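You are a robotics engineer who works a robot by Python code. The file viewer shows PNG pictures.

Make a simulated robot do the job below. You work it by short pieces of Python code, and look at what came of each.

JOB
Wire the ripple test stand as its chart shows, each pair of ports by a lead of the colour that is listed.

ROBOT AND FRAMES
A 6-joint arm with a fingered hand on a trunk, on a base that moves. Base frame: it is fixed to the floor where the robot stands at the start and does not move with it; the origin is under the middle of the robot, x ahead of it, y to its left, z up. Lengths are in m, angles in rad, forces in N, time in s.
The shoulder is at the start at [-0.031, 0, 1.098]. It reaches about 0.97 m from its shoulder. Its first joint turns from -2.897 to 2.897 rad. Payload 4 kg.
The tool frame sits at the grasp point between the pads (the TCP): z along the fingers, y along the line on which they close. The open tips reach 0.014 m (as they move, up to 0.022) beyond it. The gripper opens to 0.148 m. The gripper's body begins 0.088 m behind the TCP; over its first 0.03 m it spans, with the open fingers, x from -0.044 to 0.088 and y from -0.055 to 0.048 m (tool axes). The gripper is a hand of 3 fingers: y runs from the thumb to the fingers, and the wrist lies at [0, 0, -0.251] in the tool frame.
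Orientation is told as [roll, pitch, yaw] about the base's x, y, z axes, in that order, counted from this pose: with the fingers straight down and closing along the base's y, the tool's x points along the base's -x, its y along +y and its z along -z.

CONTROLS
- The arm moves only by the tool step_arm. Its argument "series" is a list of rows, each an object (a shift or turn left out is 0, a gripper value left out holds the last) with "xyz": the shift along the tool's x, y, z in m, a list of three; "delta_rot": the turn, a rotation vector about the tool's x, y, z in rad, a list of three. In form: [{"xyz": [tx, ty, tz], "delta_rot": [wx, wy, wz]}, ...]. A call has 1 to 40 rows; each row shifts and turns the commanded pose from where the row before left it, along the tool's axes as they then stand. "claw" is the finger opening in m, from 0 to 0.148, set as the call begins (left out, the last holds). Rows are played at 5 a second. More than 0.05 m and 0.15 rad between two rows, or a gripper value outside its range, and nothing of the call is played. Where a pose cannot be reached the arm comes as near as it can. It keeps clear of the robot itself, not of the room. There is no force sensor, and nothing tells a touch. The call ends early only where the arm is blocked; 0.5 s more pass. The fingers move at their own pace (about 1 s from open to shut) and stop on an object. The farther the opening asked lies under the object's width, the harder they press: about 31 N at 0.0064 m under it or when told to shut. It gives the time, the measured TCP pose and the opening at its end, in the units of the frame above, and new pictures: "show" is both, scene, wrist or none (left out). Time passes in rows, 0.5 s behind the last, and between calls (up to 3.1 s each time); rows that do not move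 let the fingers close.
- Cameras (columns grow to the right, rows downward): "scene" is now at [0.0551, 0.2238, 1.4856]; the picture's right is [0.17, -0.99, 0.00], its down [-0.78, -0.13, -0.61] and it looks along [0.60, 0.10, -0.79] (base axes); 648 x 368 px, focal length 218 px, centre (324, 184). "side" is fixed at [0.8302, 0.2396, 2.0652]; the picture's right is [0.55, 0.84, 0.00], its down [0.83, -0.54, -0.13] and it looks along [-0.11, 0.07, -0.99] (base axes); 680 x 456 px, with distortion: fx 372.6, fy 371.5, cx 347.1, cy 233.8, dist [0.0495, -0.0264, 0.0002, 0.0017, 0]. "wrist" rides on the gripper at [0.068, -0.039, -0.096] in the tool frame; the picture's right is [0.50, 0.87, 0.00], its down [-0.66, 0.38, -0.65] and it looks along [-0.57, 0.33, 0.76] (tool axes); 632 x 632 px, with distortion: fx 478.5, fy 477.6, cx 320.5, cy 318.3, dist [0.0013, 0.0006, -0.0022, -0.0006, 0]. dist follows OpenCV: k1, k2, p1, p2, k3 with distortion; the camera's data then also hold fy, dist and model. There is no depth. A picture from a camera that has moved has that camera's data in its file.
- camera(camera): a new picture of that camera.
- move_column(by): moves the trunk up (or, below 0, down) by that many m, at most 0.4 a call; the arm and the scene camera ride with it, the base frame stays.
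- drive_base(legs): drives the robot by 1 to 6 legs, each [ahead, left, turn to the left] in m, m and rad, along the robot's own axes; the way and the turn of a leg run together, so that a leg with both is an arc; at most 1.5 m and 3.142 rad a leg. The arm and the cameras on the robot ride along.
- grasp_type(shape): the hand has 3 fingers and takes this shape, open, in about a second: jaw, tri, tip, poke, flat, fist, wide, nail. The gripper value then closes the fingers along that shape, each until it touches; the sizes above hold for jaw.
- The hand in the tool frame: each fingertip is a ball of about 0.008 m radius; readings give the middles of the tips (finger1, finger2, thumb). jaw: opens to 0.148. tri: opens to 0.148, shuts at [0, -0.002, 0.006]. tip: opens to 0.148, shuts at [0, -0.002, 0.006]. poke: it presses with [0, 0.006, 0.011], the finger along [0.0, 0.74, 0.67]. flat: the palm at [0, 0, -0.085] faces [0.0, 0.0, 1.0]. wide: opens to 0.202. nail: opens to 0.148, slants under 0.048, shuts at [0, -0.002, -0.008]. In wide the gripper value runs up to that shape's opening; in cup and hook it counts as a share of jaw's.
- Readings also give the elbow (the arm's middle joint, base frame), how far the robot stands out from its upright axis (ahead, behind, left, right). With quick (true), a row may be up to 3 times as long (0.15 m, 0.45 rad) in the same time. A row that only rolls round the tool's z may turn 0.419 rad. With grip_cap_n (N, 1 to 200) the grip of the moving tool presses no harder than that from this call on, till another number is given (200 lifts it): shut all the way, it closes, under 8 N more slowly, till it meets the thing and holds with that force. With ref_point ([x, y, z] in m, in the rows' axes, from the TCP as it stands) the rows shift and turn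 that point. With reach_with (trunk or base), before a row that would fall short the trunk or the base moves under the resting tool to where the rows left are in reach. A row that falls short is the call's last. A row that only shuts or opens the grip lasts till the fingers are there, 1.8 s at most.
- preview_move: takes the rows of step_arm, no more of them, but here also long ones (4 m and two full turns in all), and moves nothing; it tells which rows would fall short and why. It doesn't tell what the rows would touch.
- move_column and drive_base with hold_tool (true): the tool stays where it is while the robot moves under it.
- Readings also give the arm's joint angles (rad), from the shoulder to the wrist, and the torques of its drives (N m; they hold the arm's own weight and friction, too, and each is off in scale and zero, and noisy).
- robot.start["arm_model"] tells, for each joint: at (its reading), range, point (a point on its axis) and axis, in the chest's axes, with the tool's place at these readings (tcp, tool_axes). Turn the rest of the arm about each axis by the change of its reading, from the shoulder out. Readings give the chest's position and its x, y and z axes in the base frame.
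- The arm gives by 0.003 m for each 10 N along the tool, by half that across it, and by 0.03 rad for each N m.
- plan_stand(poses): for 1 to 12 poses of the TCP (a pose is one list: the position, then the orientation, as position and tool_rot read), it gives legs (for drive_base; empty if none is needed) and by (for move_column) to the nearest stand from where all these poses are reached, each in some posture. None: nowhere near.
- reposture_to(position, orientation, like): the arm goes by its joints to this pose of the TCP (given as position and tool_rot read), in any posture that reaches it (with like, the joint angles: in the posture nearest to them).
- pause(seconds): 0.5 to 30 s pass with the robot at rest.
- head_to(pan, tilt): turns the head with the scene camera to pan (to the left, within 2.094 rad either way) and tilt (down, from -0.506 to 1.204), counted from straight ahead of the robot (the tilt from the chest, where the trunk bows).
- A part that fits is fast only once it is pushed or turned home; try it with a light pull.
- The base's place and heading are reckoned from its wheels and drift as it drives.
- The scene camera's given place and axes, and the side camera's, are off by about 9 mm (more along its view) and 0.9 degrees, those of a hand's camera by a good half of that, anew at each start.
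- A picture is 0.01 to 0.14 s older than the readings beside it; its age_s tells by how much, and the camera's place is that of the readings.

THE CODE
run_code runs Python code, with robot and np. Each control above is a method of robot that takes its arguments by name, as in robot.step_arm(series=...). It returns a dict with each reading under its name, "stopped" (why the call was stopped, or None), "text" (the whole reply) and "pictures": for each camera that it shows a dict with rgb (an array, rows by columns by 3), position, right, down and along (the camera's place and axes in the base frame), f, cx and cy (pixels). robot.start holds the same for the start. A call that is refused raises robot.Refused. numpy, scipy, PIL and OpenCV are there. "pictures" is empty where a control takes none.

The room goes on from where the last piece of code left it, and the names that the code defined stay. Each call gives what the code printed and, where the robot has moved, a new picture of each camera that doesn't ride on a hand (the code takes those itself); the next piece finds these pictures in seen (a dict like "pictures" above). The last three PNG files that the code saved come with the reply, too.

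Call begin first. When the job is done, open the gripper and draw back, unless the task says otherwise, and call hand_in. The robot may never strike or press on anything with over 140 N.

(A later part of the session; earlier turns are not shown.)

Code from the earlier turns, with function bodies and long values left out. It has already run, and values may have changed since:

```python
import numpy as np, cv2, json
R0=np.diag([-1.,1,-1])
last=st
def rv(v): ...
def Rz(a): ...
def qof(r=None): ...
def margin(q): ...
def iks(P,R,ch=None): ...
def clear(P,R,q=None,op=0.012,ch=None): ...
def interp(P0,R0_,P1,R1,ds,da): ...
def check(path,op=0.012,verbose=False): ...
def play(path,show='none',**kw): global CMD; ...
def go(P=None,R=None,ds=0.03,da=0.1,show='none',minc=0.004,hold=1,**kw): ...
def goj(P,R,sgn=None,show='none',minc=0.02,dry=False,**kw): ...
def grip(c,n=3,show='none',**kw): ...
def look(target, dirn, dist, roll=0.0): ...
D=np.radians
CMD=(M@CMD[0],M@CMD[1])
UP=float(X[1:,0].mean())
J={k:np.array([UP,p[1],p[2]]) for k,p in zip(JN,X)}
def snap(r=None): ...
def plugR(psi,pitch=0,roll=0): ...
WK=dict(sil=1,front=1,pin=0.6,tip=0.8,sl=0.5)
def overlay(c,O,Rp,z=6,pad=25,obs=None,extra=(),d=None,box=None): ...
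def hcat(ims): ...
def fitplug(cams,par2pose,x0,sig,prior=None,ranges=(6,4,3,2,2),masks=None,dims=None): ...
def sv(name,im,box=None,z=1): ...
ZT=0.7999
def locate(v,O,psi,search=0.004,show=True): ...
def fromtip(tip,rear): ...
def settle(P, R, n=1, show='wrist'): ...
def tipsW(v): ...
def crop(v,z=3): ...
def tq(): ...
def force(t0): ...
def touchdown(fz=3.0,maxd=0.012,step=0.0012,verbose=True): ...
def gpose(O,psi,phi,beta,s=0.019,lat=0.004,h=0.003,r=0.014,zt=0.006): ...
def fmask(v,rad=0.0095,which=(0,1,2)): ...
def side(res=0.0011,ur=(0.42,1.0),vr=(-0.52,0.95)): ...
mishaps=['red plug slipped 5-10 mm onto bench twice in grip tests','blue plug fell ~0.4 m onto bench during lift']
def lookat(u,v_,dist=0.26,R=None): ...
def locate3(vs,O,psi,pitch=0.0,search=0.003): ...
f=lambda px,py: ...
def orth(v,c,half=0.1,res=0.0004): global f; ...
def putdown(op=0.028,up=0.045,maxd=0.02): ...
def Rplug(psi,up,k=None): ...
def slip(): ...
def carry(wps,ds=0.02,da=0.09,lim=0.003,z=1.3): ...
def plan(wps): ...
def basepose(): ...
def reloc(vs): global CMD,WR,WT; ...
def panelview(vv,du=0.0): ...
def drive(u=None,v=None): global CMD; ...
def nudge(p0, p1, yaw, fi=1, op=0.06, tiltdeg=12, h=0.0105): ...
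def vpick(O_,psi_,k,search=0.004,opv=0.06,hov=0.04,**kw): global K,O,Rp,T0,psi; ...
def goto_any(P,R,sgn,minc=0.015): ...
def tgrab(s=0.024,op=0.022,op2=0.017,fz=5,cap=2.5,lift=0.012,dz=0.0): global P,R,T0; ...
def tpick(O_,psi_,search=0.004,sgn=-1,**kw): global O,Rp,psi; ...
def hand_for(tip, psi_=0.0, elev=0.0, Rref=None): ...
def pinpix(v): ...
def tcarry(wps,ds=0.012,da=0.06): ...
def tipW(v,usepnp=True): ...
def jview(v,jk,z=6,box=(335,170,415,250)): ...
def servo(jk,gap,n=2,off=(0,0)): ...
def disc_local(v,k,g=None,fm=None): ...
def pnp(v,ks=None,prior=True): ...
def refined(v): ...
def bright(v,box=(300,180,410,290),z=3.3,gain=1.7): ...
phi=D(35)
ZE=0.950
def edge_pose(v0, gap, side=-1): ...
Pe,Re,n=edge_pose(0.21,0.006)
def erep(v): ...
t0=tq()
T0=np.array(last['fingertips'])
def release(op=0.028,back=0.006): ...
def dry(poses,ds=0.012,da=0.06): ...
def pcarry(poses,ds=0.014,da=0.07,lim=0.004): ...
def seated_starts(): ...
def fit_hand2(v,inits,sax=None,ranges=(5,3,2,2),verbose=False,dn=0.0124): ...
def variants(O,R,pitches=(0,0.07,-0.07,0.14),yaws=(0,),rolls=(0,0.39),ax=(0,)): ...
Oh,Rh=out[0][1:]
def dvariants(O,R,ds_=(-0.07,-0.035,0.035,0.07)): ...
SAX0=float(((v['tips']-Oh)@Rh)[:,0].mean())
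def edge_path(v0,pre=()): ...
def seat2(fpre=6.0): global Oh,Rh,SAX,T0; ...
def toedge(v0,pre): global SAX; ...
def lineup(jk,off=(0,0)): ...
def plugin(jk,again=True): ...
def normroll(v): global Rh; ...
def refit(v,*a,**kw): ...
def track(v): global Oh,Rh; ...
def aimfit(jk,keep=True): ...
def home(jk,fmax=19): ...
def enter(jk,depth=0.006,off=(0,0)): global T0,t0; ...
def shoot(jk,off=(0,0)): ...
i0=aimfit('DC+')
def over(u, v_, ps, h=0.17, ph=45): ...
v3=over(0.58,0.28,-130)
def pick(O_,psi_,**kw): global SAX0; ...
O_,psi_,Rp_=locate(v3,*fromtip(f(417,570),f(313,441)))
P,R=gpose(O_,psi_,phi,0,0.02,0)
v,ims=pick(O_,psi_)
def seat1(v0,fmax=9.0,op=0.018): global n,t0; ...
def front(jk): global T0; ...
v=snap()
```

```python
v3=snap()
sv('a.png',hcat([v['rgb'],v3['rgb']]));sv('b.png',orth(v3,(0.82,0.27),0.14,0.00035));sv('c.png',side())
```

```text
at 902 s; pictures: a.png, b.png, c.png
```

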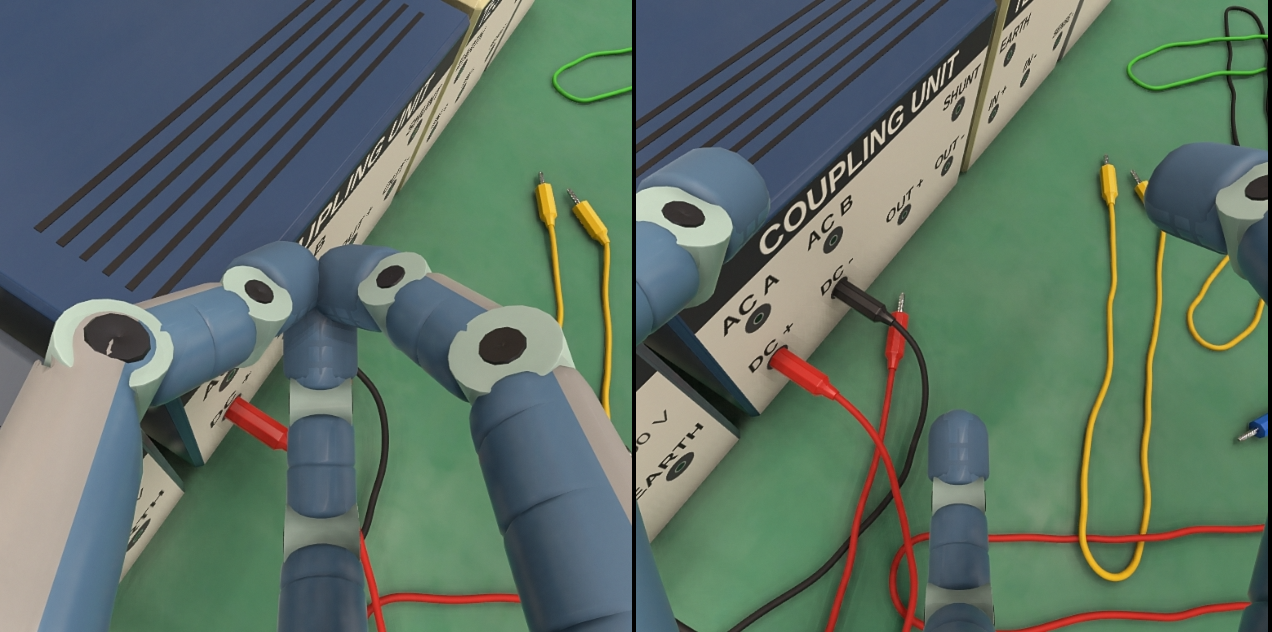

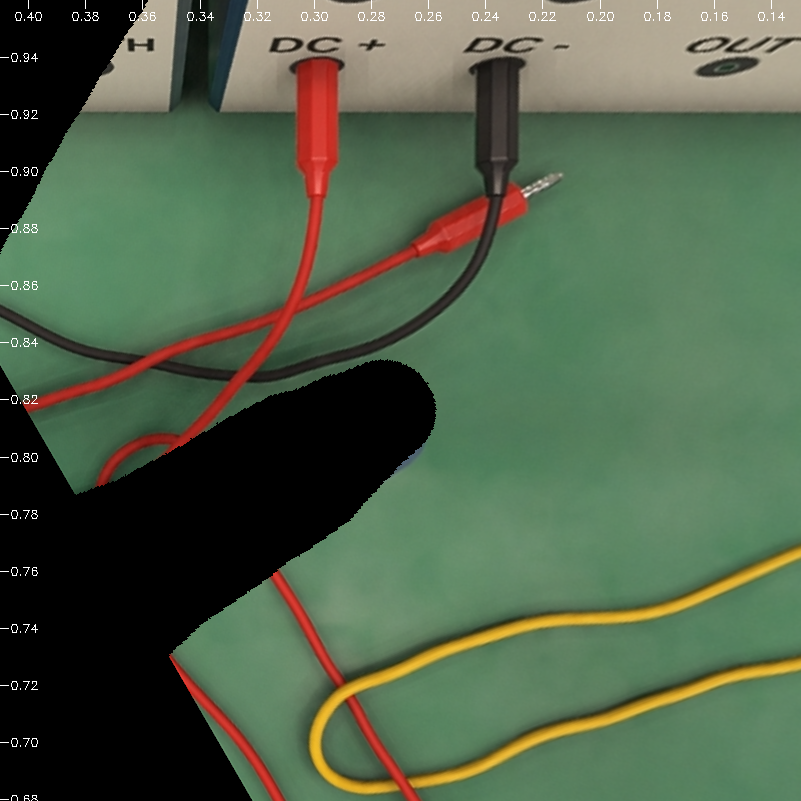

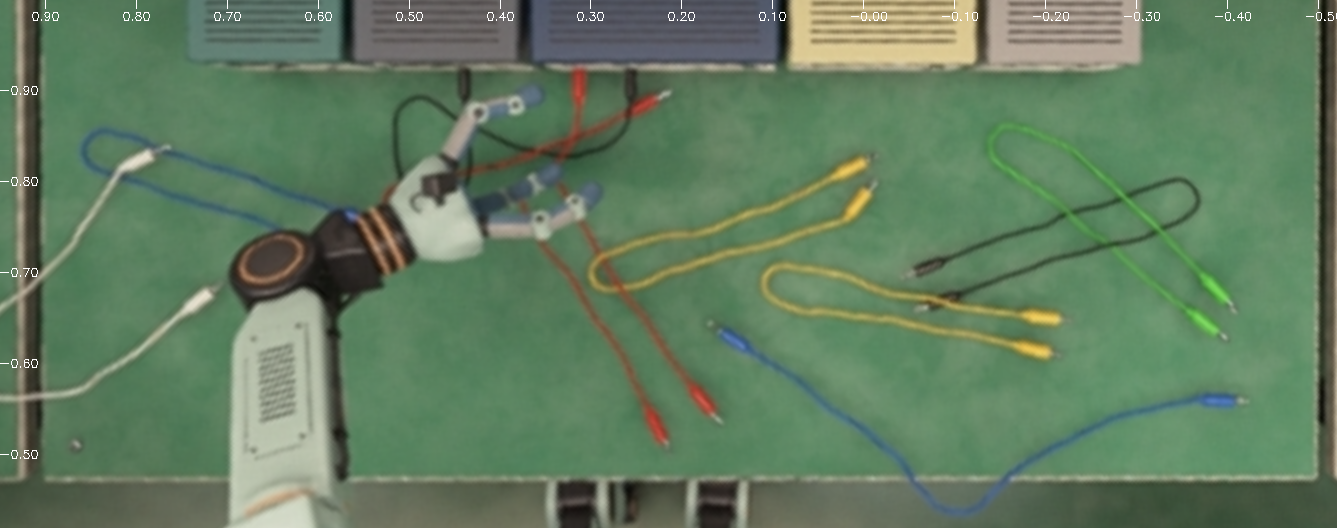

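```python
go(CMD[0]+[-0.05,0,0.05])
v3=over(0.78,0.47,-20,h=0.24,ph=55)
sv('a.png',v3);sv('b.png',orth(v3,(0.77,0.45),0.2,0.0005));print(qof(),CMD[0])
```

```text
[-0.714  0.618  1.396  2.279 -0.869 -0.515] [0.7902 0.6114 0.9933]
at 908 s; pictures: scene, side, a.png, b.png
```

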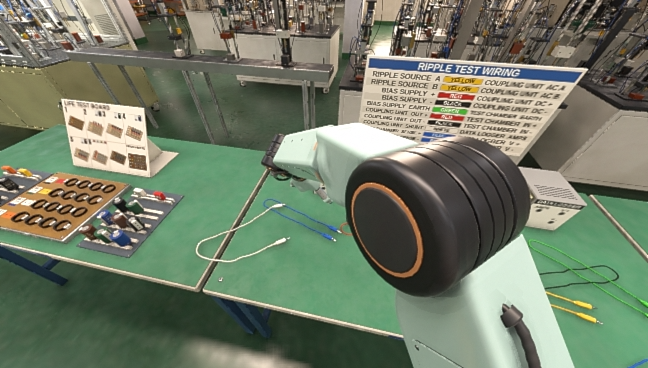

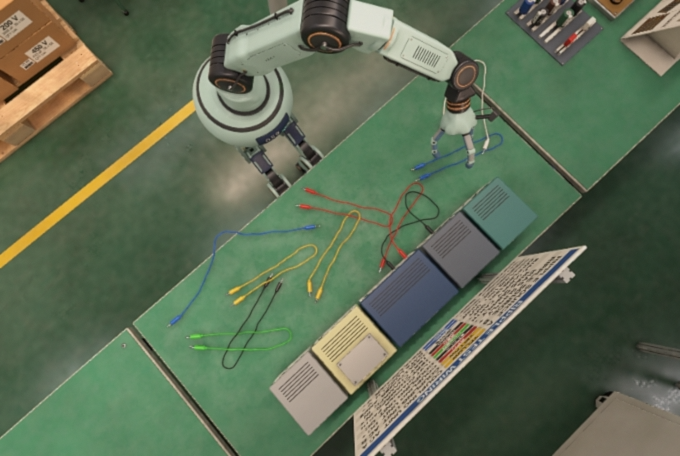

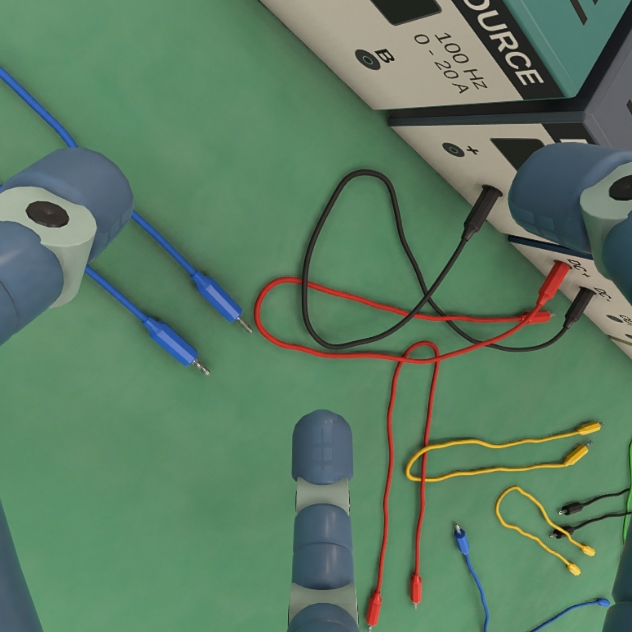

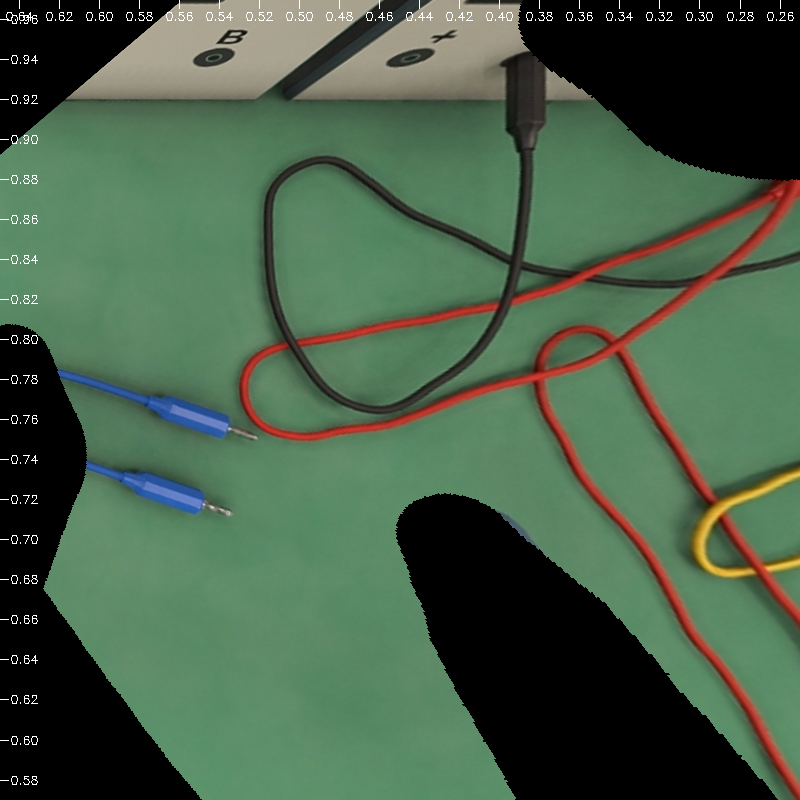

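```python
def fpose(p,z,yaw,tiltdeg=22,fi=1,op=0.06):
    az=np.radians([30,150,-90][fi]);e=np.array([np.cos(az),np.sin(az),0]);t=e*(0.008+op/2)+[0,0,0.006]
    R=Rz(D(yaw))@R0;ew=R@e;R=rv(np.cross([0,0,1],ew)*np.radians(tiltdeg))@R
    return np.array([p[0],p[1],ZT+z])-R@t,R
for yaw in (-110,-80,-50,-20):
    for p in [(0.773,0.512),(0.51,0.47)]:
        P,R=fpose(p,0.009,yaw);s=iks(P,R);print(yaw,p,[(q.round(2),round(margin(q),2)) for q in s],clear(P,R,None,0.06))
```

```text
-110 (0.773, 0.512) [(array([-0.28,  0.83,  1.36, -2.67, -0.81, -2.84]), 0.16), (array([-0.28,  0.83,  1.36,  0.47,  0.81,  0.3 ]), 1.19)] {'table': 0.001, 'box': 0.0968, 'chart': 0.2632}
-110 (0.51, 0.47) [(array([-0.38,  0.43,  2.36, -1.93, -0.34,  2.69]), 0.21), (array([-0.38,  0.43,  2.36,  1.21,  0.34, -0.45]), 0.21)] {'table': 0.001, 'box': 0.3509, 'chart': 0.5262}
-80 (0.773, 0.512) [(array([-0.29,  0.91,  1.19, -2.79, -1.07,  3.06]), -0.06), (array([-0.29,  0.91,  1.19,  0.35,  1.07, -0.08]), 0.93)] {'table': 0.001, 'box': 0.0842, 'chart': 0.2346}
-80 (0.51, 0.47) [(array([-0.38,  0.47,  2.26, -2.45, -0.49,  2.71]), 0.3), (array([-0.38,  0.47,  2.26,  0.69,  0.49, -0.43]), 0.31)] {'table': 0.001, 'box': 0.3234, 'chart': 0.4976}
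-50 (0.773, 0.512) [(array([-0.32,  0.98,  1.04, -2.95, -1.28,  2.69]), -0.08), (array([-0.32,  0.98,  1.04,  0.2 ,  1.28, -0.46]), 0.72)] {'table': 0.001, 'box': 0.0728, 'chart': 0.2165}
-50 (0.51, 0.47) [(array([-0.43,  0.5 ,  2.17, -2.79, -0.63,  2.56]), 0.07), (array([-0.43,  0.5 ,  2.17,  0.35,  0.63, -0.58]), 0.39)] {'table': 0.001, 'box': 0.306, 'chart': 0.4795}
-20 (0.773, 0.512) [(array([-0.36,  1.03,  0.94, -3.12, -1.4 ,  2.29]), -0.26), (array([-0.36,  1.03,  0.94,  0.02,  1.4 , -0.86]), 0.6)] {'table': 0.001, 'box': 0.0711, 'chart': 0.2137}
-20 (0.51, 0.47) [(array([-0.49,  0.53,  2.12, -3.07, -0.73,  2.36]), -0.21), (array([-0.49,  0.53,  2.12,  0.07,  0.73, -0.78]), 0.45)] {'table': 0.001, 'box': 0.3034, 'chart': 0.4767}
at 908 s; pictures: none, as the robot has not moved
```

```python
grip(0.06,n=3)
go([0.70,0.52,1.02])
P,R=fpose((0.70,0.50),0.2,-80);goto_any(P,R,1)
va=snap(go(*fpose((0.773,0.512),0.09,-80),show='wrist'))
vb=snap(go(*fpose((0.773,0.512),0.04,-80),show='wrist',hold=2))
sv('a.png',hcat([va['rgb'],vb['rgb']]));sv('b.png',hcat([orth(va,(0.78,0.50),0.08,0.0003),orth(vb,(0.78,0.50),0.08,0.0003)]));print(tipsW(vb))
```

```text
[[0.7637 0.5711 0.8623]
 [0.773  0.5098 0.8408]
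 [0.7143 0.5296 0.8626]]
at 916 s; pictures: scene, side, a.png, b.png
```

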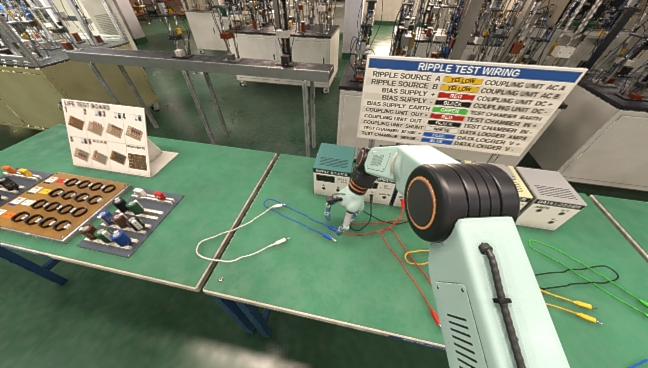

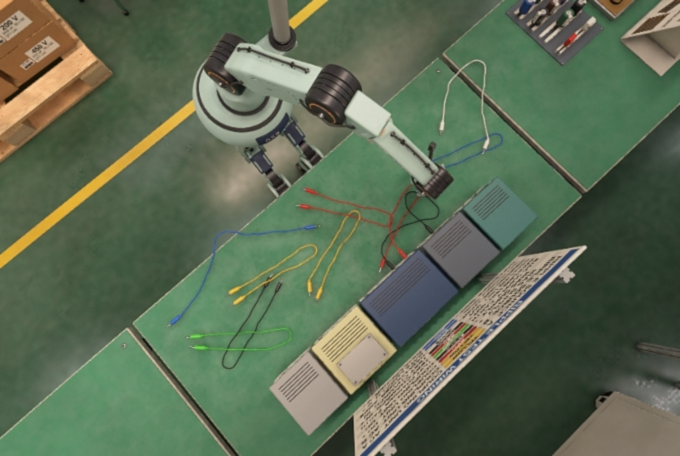

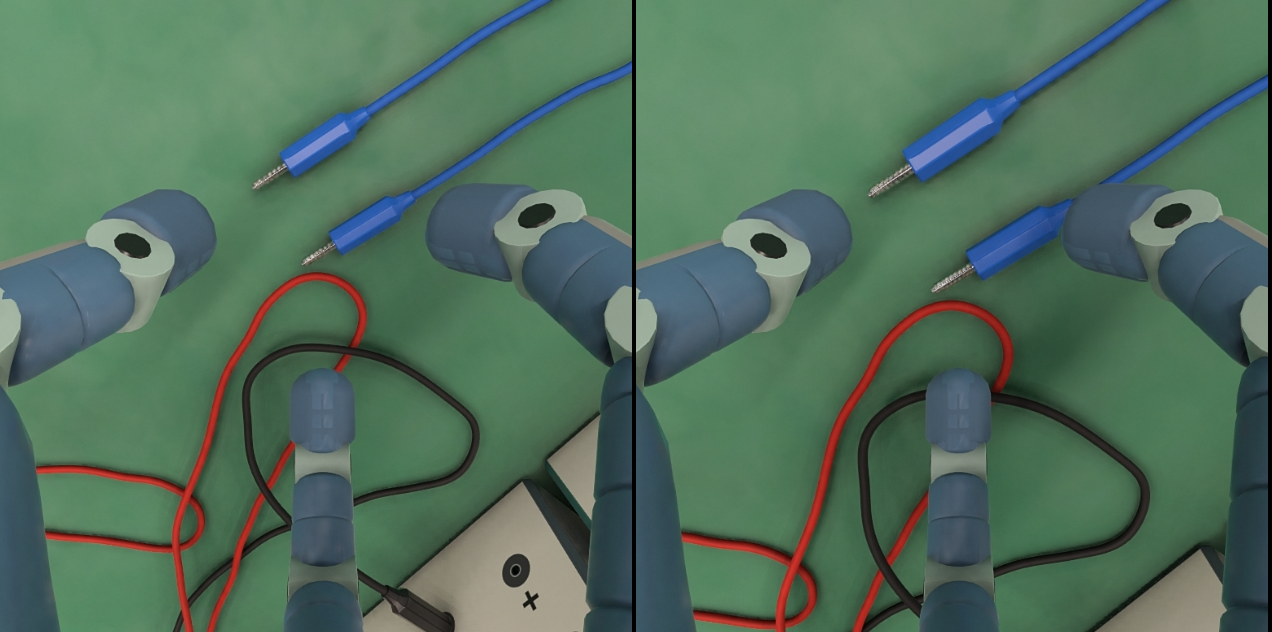

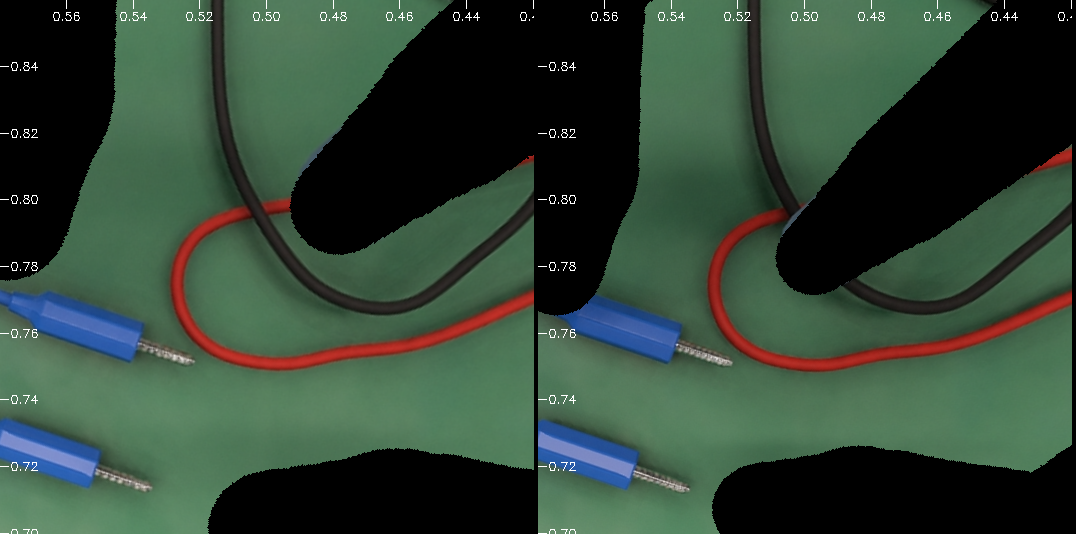

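```python
v=snap(go(*fpose((0.769,0.507),0.018,-80),ds=0.008,minc=-0.003,hold=2,show='wrist'))
dp=np.array([0.769,0.507,ZT+0.018])-tipsW(v)[1];print(dp)
t0=tq();P,R=fpose((0.769,0.507),0.0095,-80);v=snap(go(P+dp,R,ds=0.003,minc=-0.01,show='wrist'));print(tipsW(v)[1],force(t0).round(1))
ims=[]
for p in [(0.75,0.49),(0.71,0.47),(0.66,0.46)]:
    P,R=fpose(p,0.0095,-80);v=snap(go(P+dp,R,ds=0.008,minc=-0.01,show='wrist'));tz=tipsW(v)[1];print(tz,force(t0).round(1));dp[2]+=0.6*(ZT+0.009-tz[2]);ims.append(v['rgb'])
sv('a.png',hcat(ims));sv('c.png',side())
```

```text
[0.     0.0015 0.0011]
[0.7697 0.5088 0.81  ] [-0.3 -0.3 -0.2]
[0.7511 0.4918 0.811 ] [ 0.7 -0.2  2. ]
[0.7124 0.4721 0.8102] [1.8 0.3 4.3]
[0.6751 0.455  0.81  ] [14.3 -7.2 14.5]
at 923 s; pictures: scene, side, a.png, c.png
```

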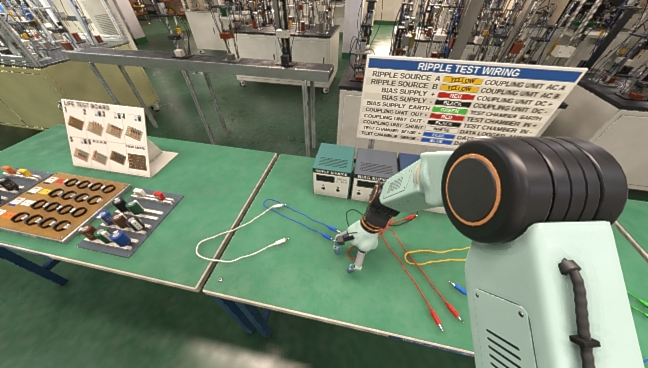

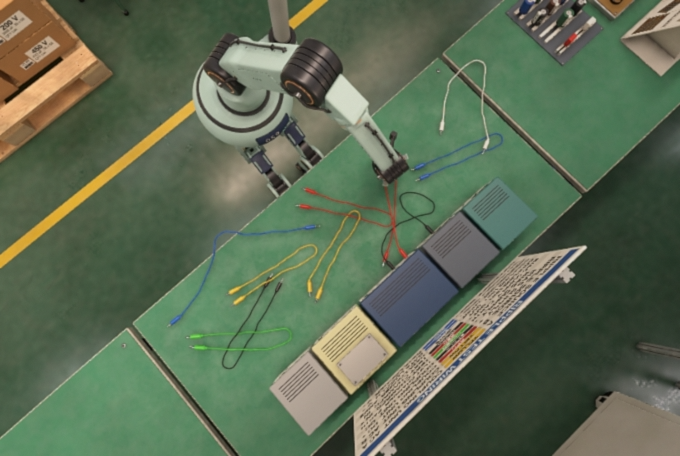

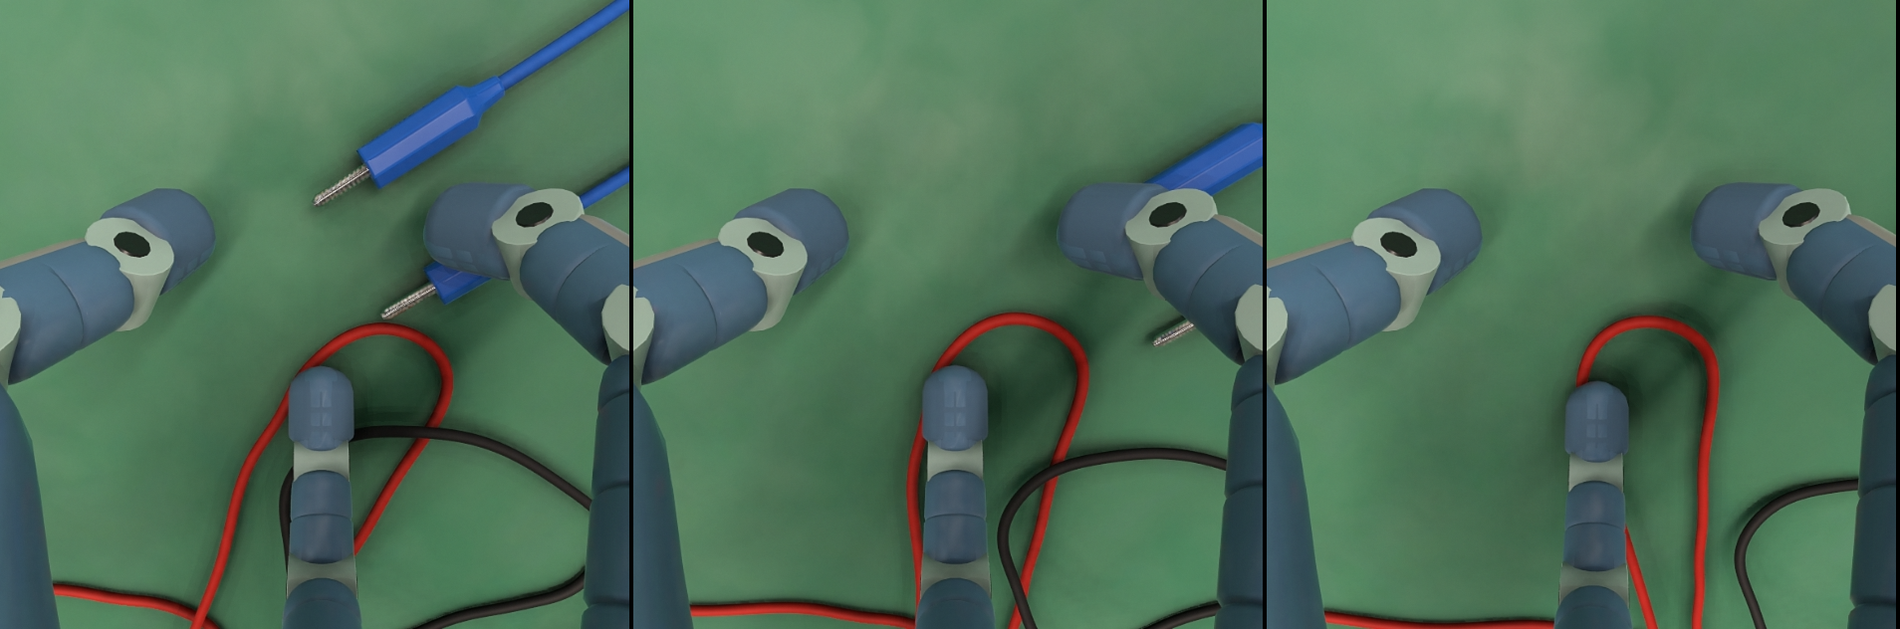

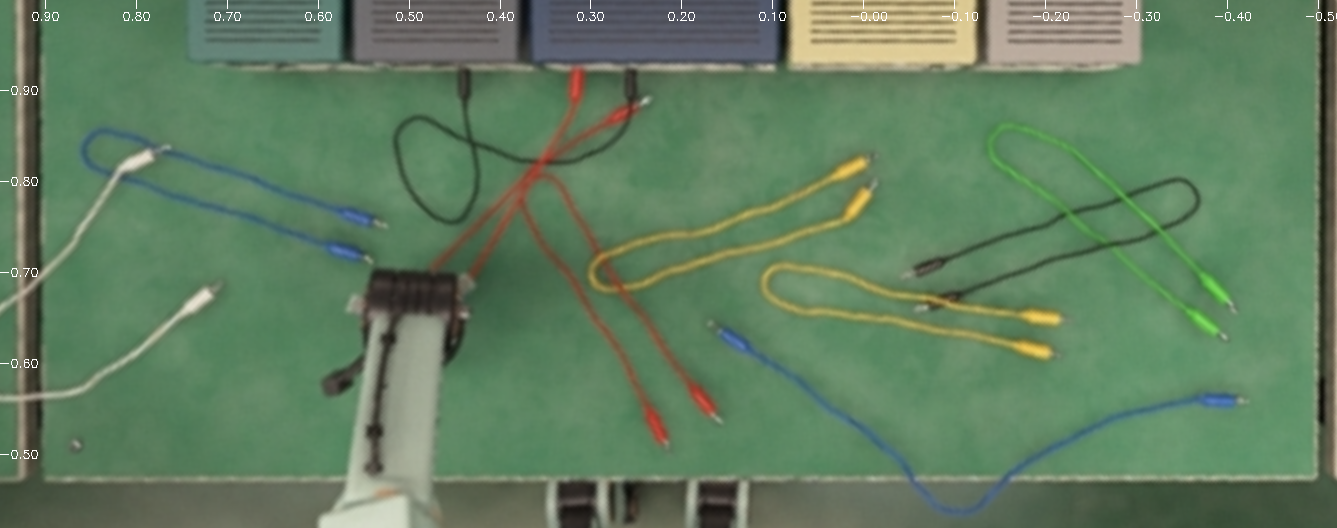

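```python
mishaps.append('while drawing the red cord out, it went taut and tugged the DC+ plug (~16 N)')
v=snap(go(CMD[0]+[0.025,-0.012,0.002],ds=0.008,minc=-0.01,show='wrist'));print(force(t0).round(1))
v=snap(go(CMD[0]+[0,0,0.04],ds=0.01,minc=-0.01,show='wrist'));print(force(t0).round(1))
go(CMD[0]+[0,0,0.08]);grip(0.1,n=2)
P,R=look([UP-0.03,0.29,0.84],[0.55,-0.1,-1],0.24,0);print([(q.round(2),round(margin(q),2)) for q in iks(P,R)],clear(P,R,None,0.1))
v3=snap(goj(P,R,show='wrist',minc=0.01));sv('a.png',v3,z=2);sv('c.png',side())
```

```text
[ 1.2 -0.2  4.1]
[ 1.1 -0.7  5.2]
[(array([-0.01,  0.88,  0.83, -3.11, -1.47,  2.28]), -0.24), (array([-0.01,  0.89,  0.83,  0.04,  1.47, -0.86]), 0.54)] {'table': 0.1186, 'box': 0.017, 'chart': 0.163}
at 931 s; pictures: scene, side, a.png, c.png
```

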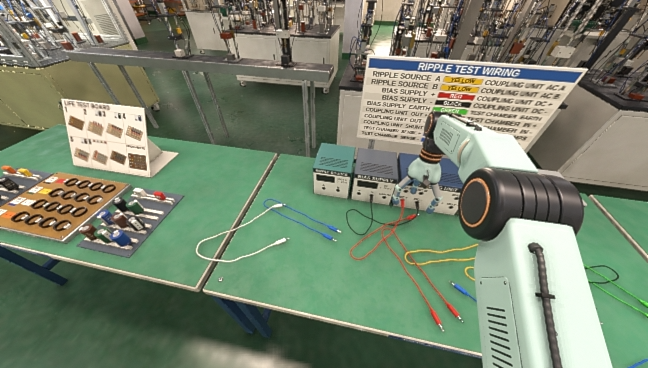

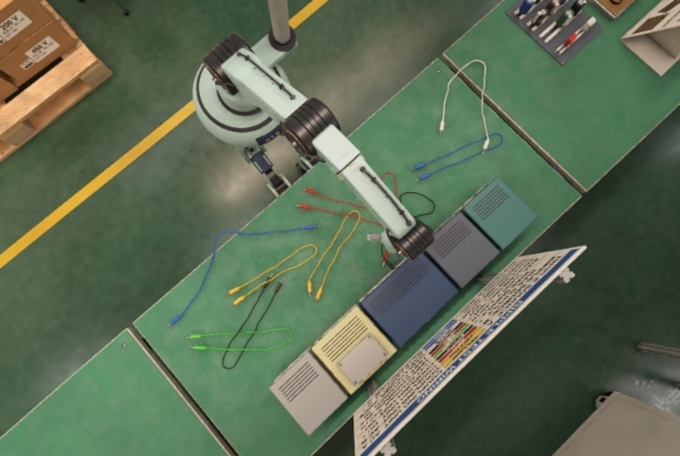

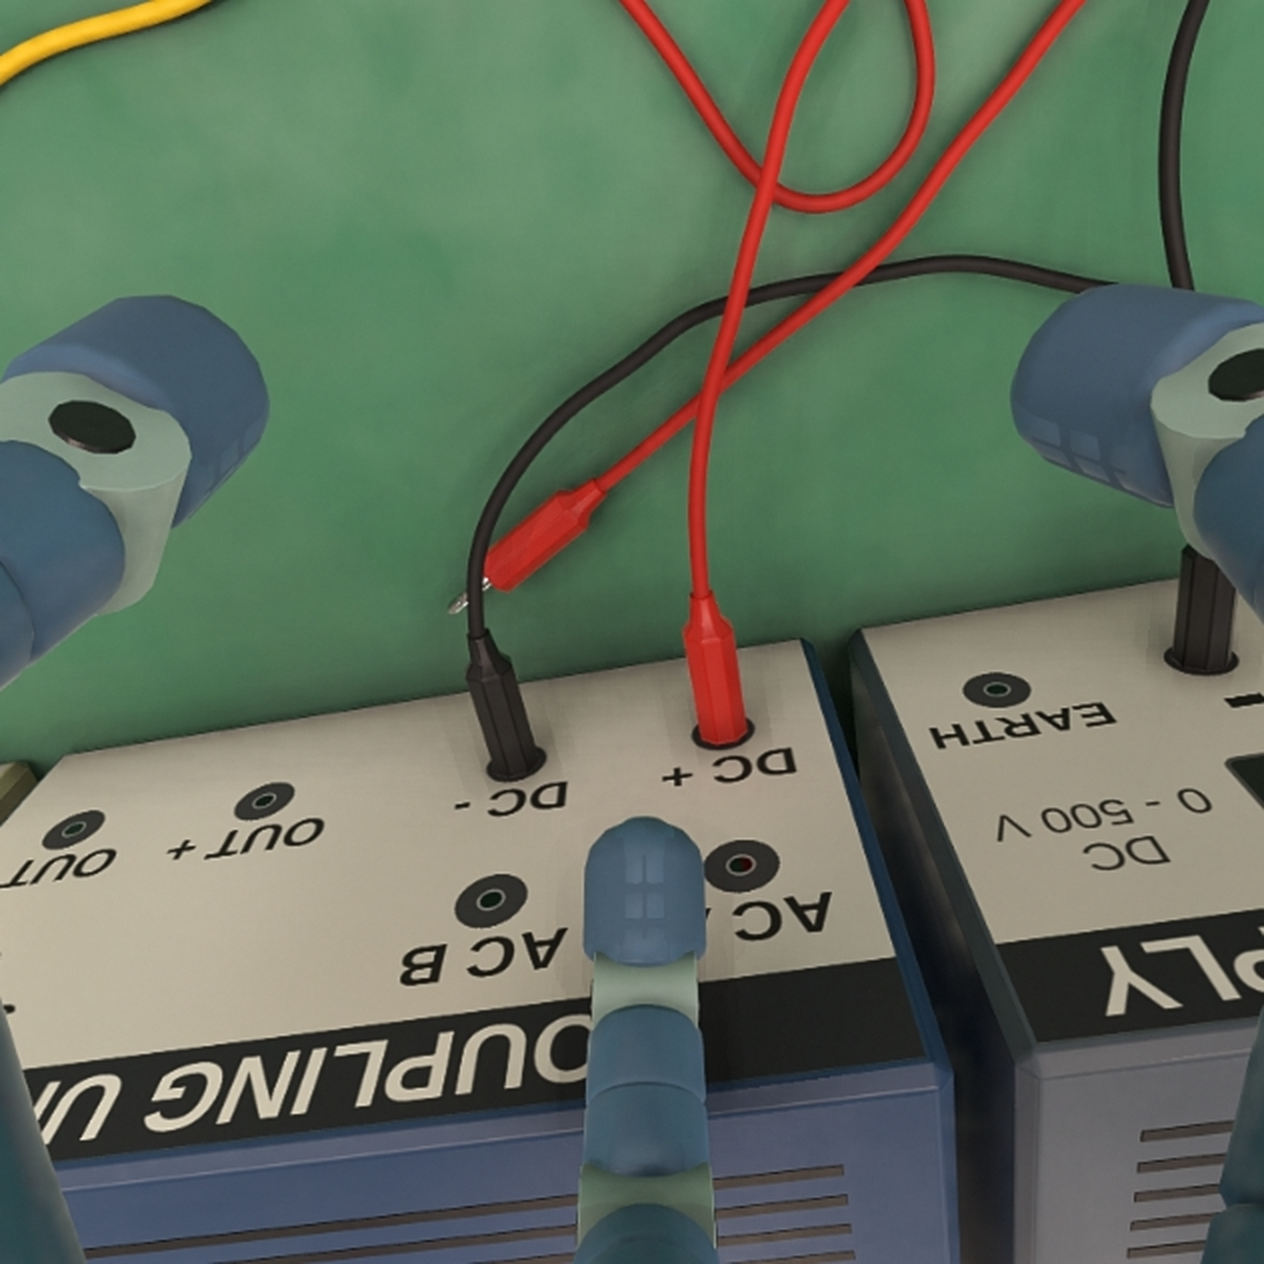

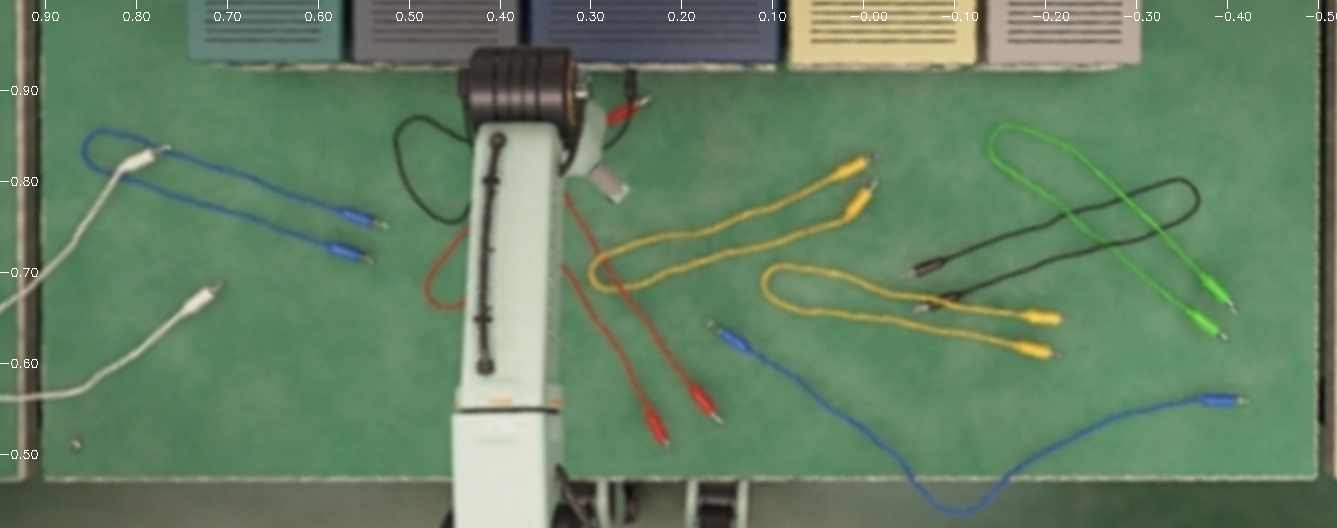

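```python
def gapfit(v,jk):
    c=refined(v);best=None
    for r0 in (0,0.39):
        p2=lambda x:(J[jk]+x[:3],plugR(x[3],x[4],x[5]))
        global WK
        W0_=dict(WK);WK=dict(WK,pin=0,tip=0)
        try: x,inf=fitplug([c],p2,[0,0,0,0,0,r0],np.array([.003,.0004,.0004,.02,.02,.3]),masks=[fmask(v)],ranges=(4,3,2,2))
        finally: WK=W0_
        if best is None or inf['n']-1.5*inf['cost']>best[0]: best=(inf['n']-1.5*inf['cost'],x,inf)
    _,x,inf=best;print(jk,'gap mm',round(-x[0]*1e3,1),'lat',(x[1:3]*1e3).round(1),'ang',np.degrees(x[3:5]).round(1),'n',round(inf['n']),'cost',round(inf['cost']))
    return overlay(c,*p2(x),z=5,pad=22)
sv('a.png',hcat([gapfit(v3,k) for k in ('DC+','DC-')]))
go(CMD[0]+[-0.06,0,0.02]);grip(0.06,n=2)
va=snap(goj(*fpose((0.75,0.42),0.09,-80),show='wrist'))
sv('b.png',hcat([va['rgb'],orth(va,(0.75,0.42),0.12,0.0003)]))
```

```text
DC+ gap mm -1.4 lat [0.1 0.2] ang [-0.8 -1. ] n 49 cost 14
DC- gap mm -1.6 lat [0. 0.] ang [-0.  -1.1] n 48 cost 20
at 936 s; pictures: scene, side, a.png, b.png
```

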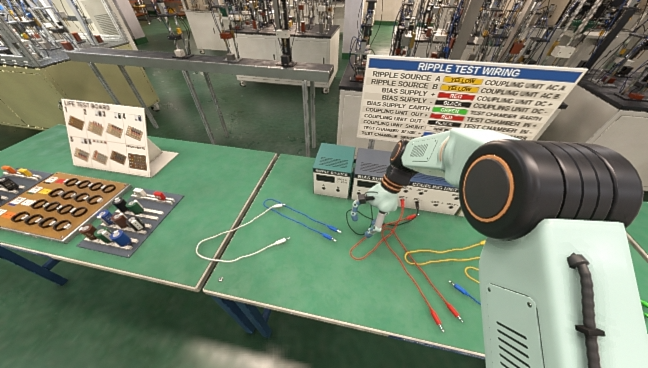

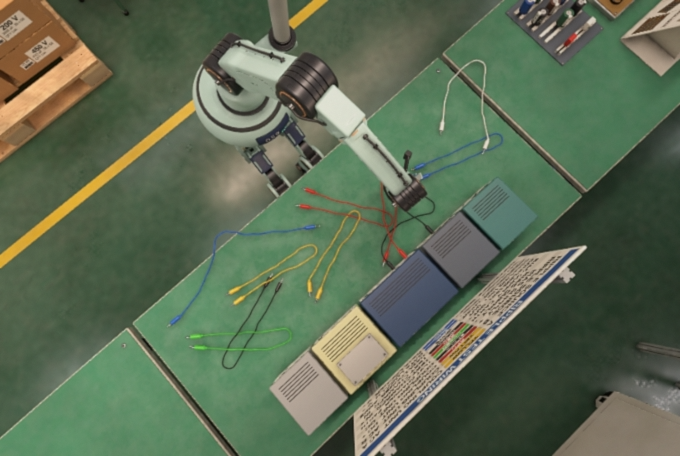

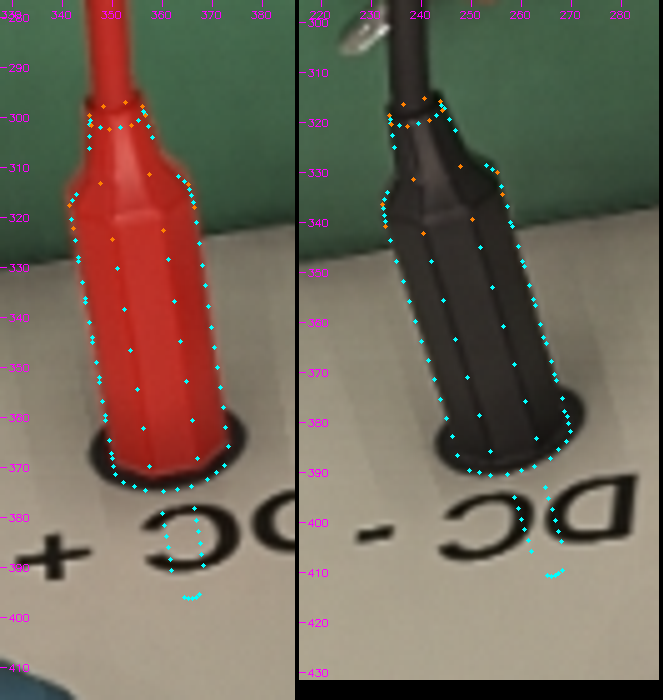

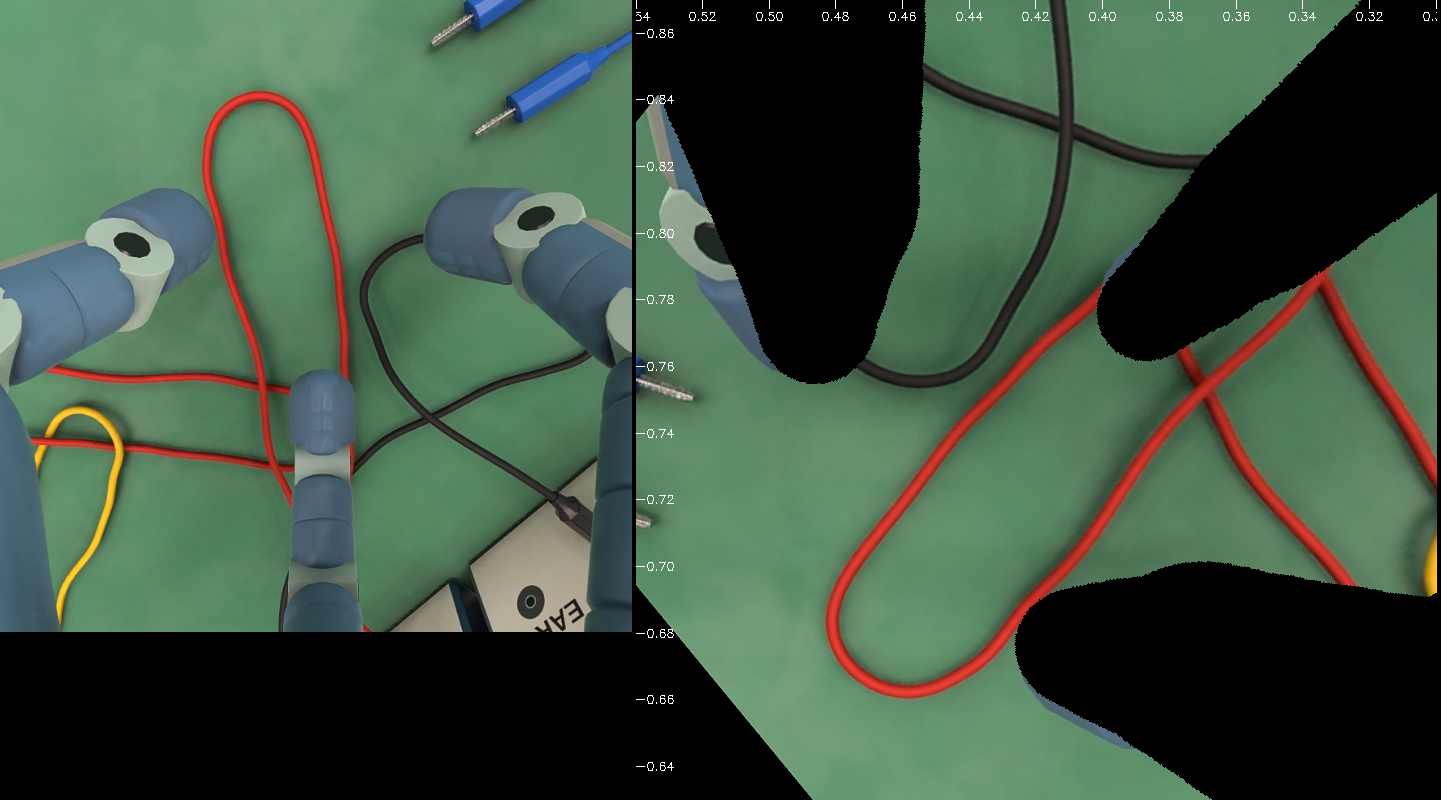

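```python
def pdrag(p0,pts,yaw=-80,fz=2.0,step=0.025):
    global t0
    v=snap(go(*fpose(p0,0.021,yaw),ds=0.012,minc=-0.003,hold=2,show='wrist'))
    dp=np.array([*p0,ZT+0.021])-tipsW(v)[1]
    P,R=fpose(p0,0.0155,yaw);go(P+dp,R,ds=0.003,minc=-0.01);touchdown(fz,maxd=0.008,step=0.001,verbose=True);v=snap();print(tipsW(v)[1]);ims=[v['rgb']]
    z0=tipsW(v)[1][2];cur=np.array(p0,float)
    for p in pts:
        k_=int(np.ceil(np.linalg.norm(p-cur)/step));d_=(np.array(p)-cur)/k_
        for i in range(k_):
            v=snap(go(CMD[0]+[*d_,0],ds=0.009,minc=-0.012,hold=0,show='wrist'));cur=cur+d_;e=np.array([*cur,0])-tipsW(v)[1];lag=np.linalg.norm(e[:2])
            print(tipsW(v)[1],'lag',round(lag*1e3,1))
            if lag>0.007: print('pull - stop');go(CMD[0]-np.array([*d_,0])*0.5,ds=0.009,minc=-0.012);return ims+[v['rgb']]
        ims.append(v['rgb'])
    return ims
ims=pdrag((0.773,0.409),[(0.69,0.46),(0.60,0.50)])
v=snap(go(CMD[0]+[0,0,0.05],ds=0.012,minc=-0.012,show='wrist'))
sv('a.png',hcat(ims));go(CMD[0]+[-0.02,0.0,0.05]);v3=snap();sv('b.png',v3);sv('c.png',side())
```

```text
touchdown [np.float64(-1.2), np.float64(-1.5), np.float64(-0.8), np.float64(-1.1), np.float64(-0.9), np.float64(2.2)]
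[0.7723 0.4077 0.8108]
[0.7548 0.4197 0.8115] lag 3.3
[0.7324 0.431  0.8112] lag 3.6
[0.7108 0.445  0.8114] lag 2.3
[0.692  0.4603 0.8107] lag 2.0
[0.668  0.4687 0.8124] lag 1.4
[0.6467 0.4782 0.8116] lag 2.4
[0.6248 0.4878 0.812 ] lag 3.2
[0.6036 0.4976 0.8113] lag 4.3
at 953 s; pictures: scene, side, a.png, b.png, c.png
```

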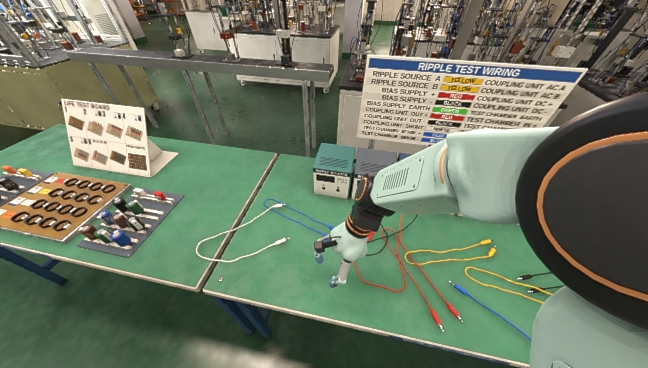

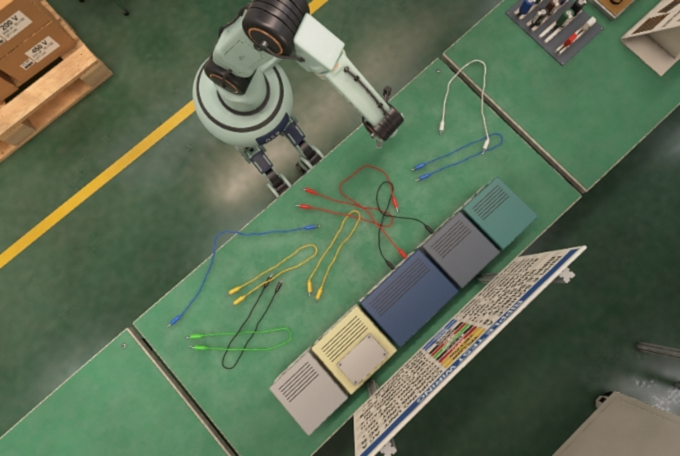

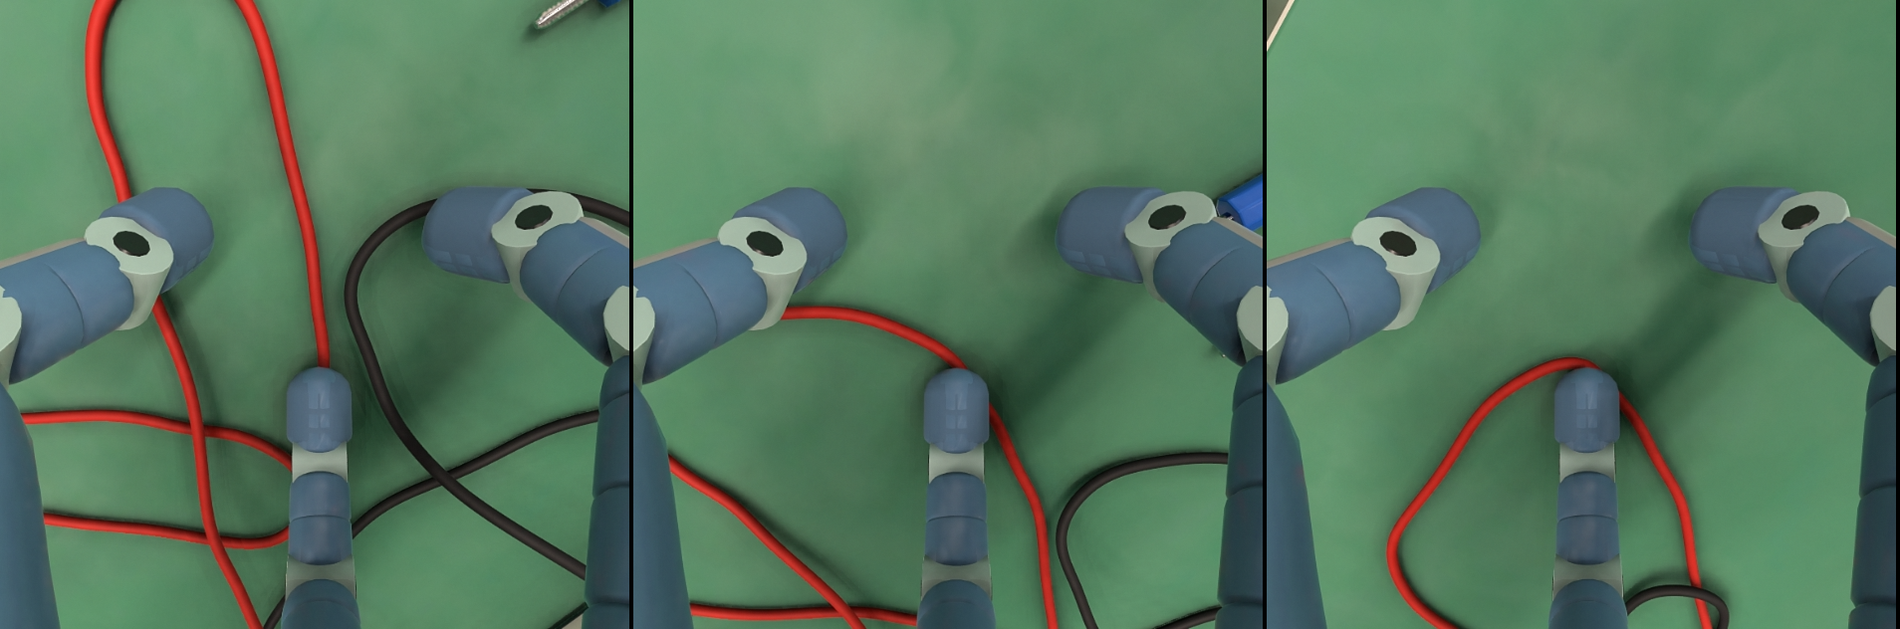

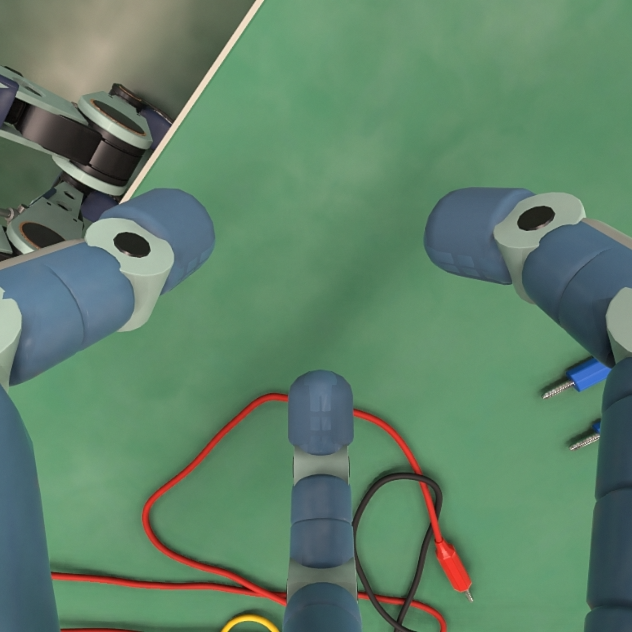

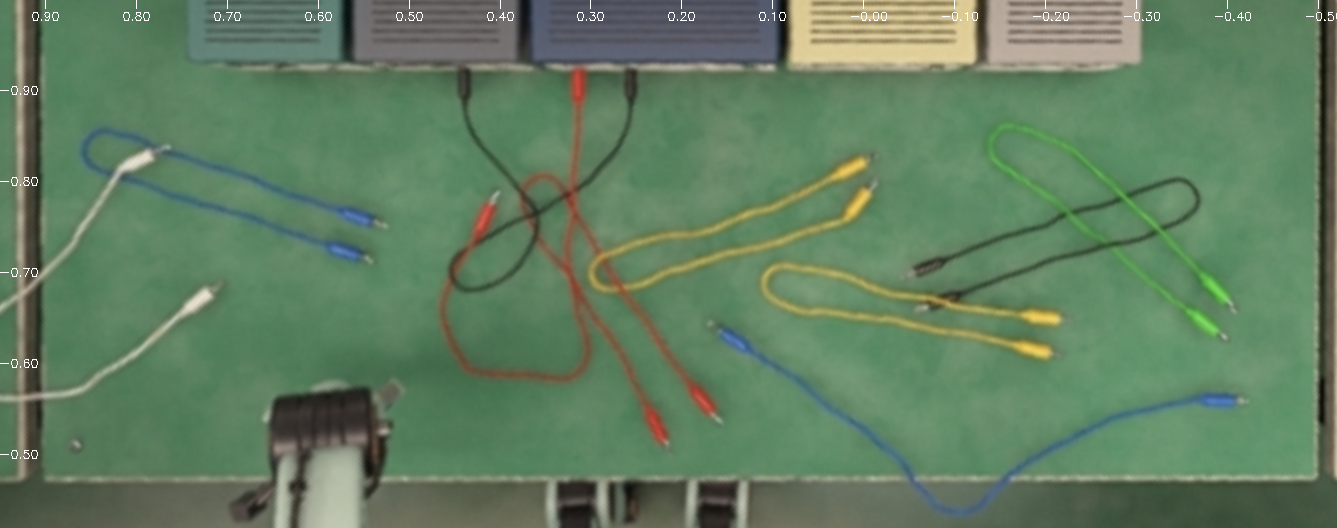

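```python
grip(0.1,n=2)
P,R=look([0.73,0.41,ZT],[0.25,0,-1],0.25,0);v3=snap(goj(P,R,show='wrist',minc=0.01))
sv('a.png',hcat([v3['rgb'],orth(v3,(0.73,0.41),0.12,0.0003)]))
```

```text
at 956 s; pictures: scene, side, a.png
```

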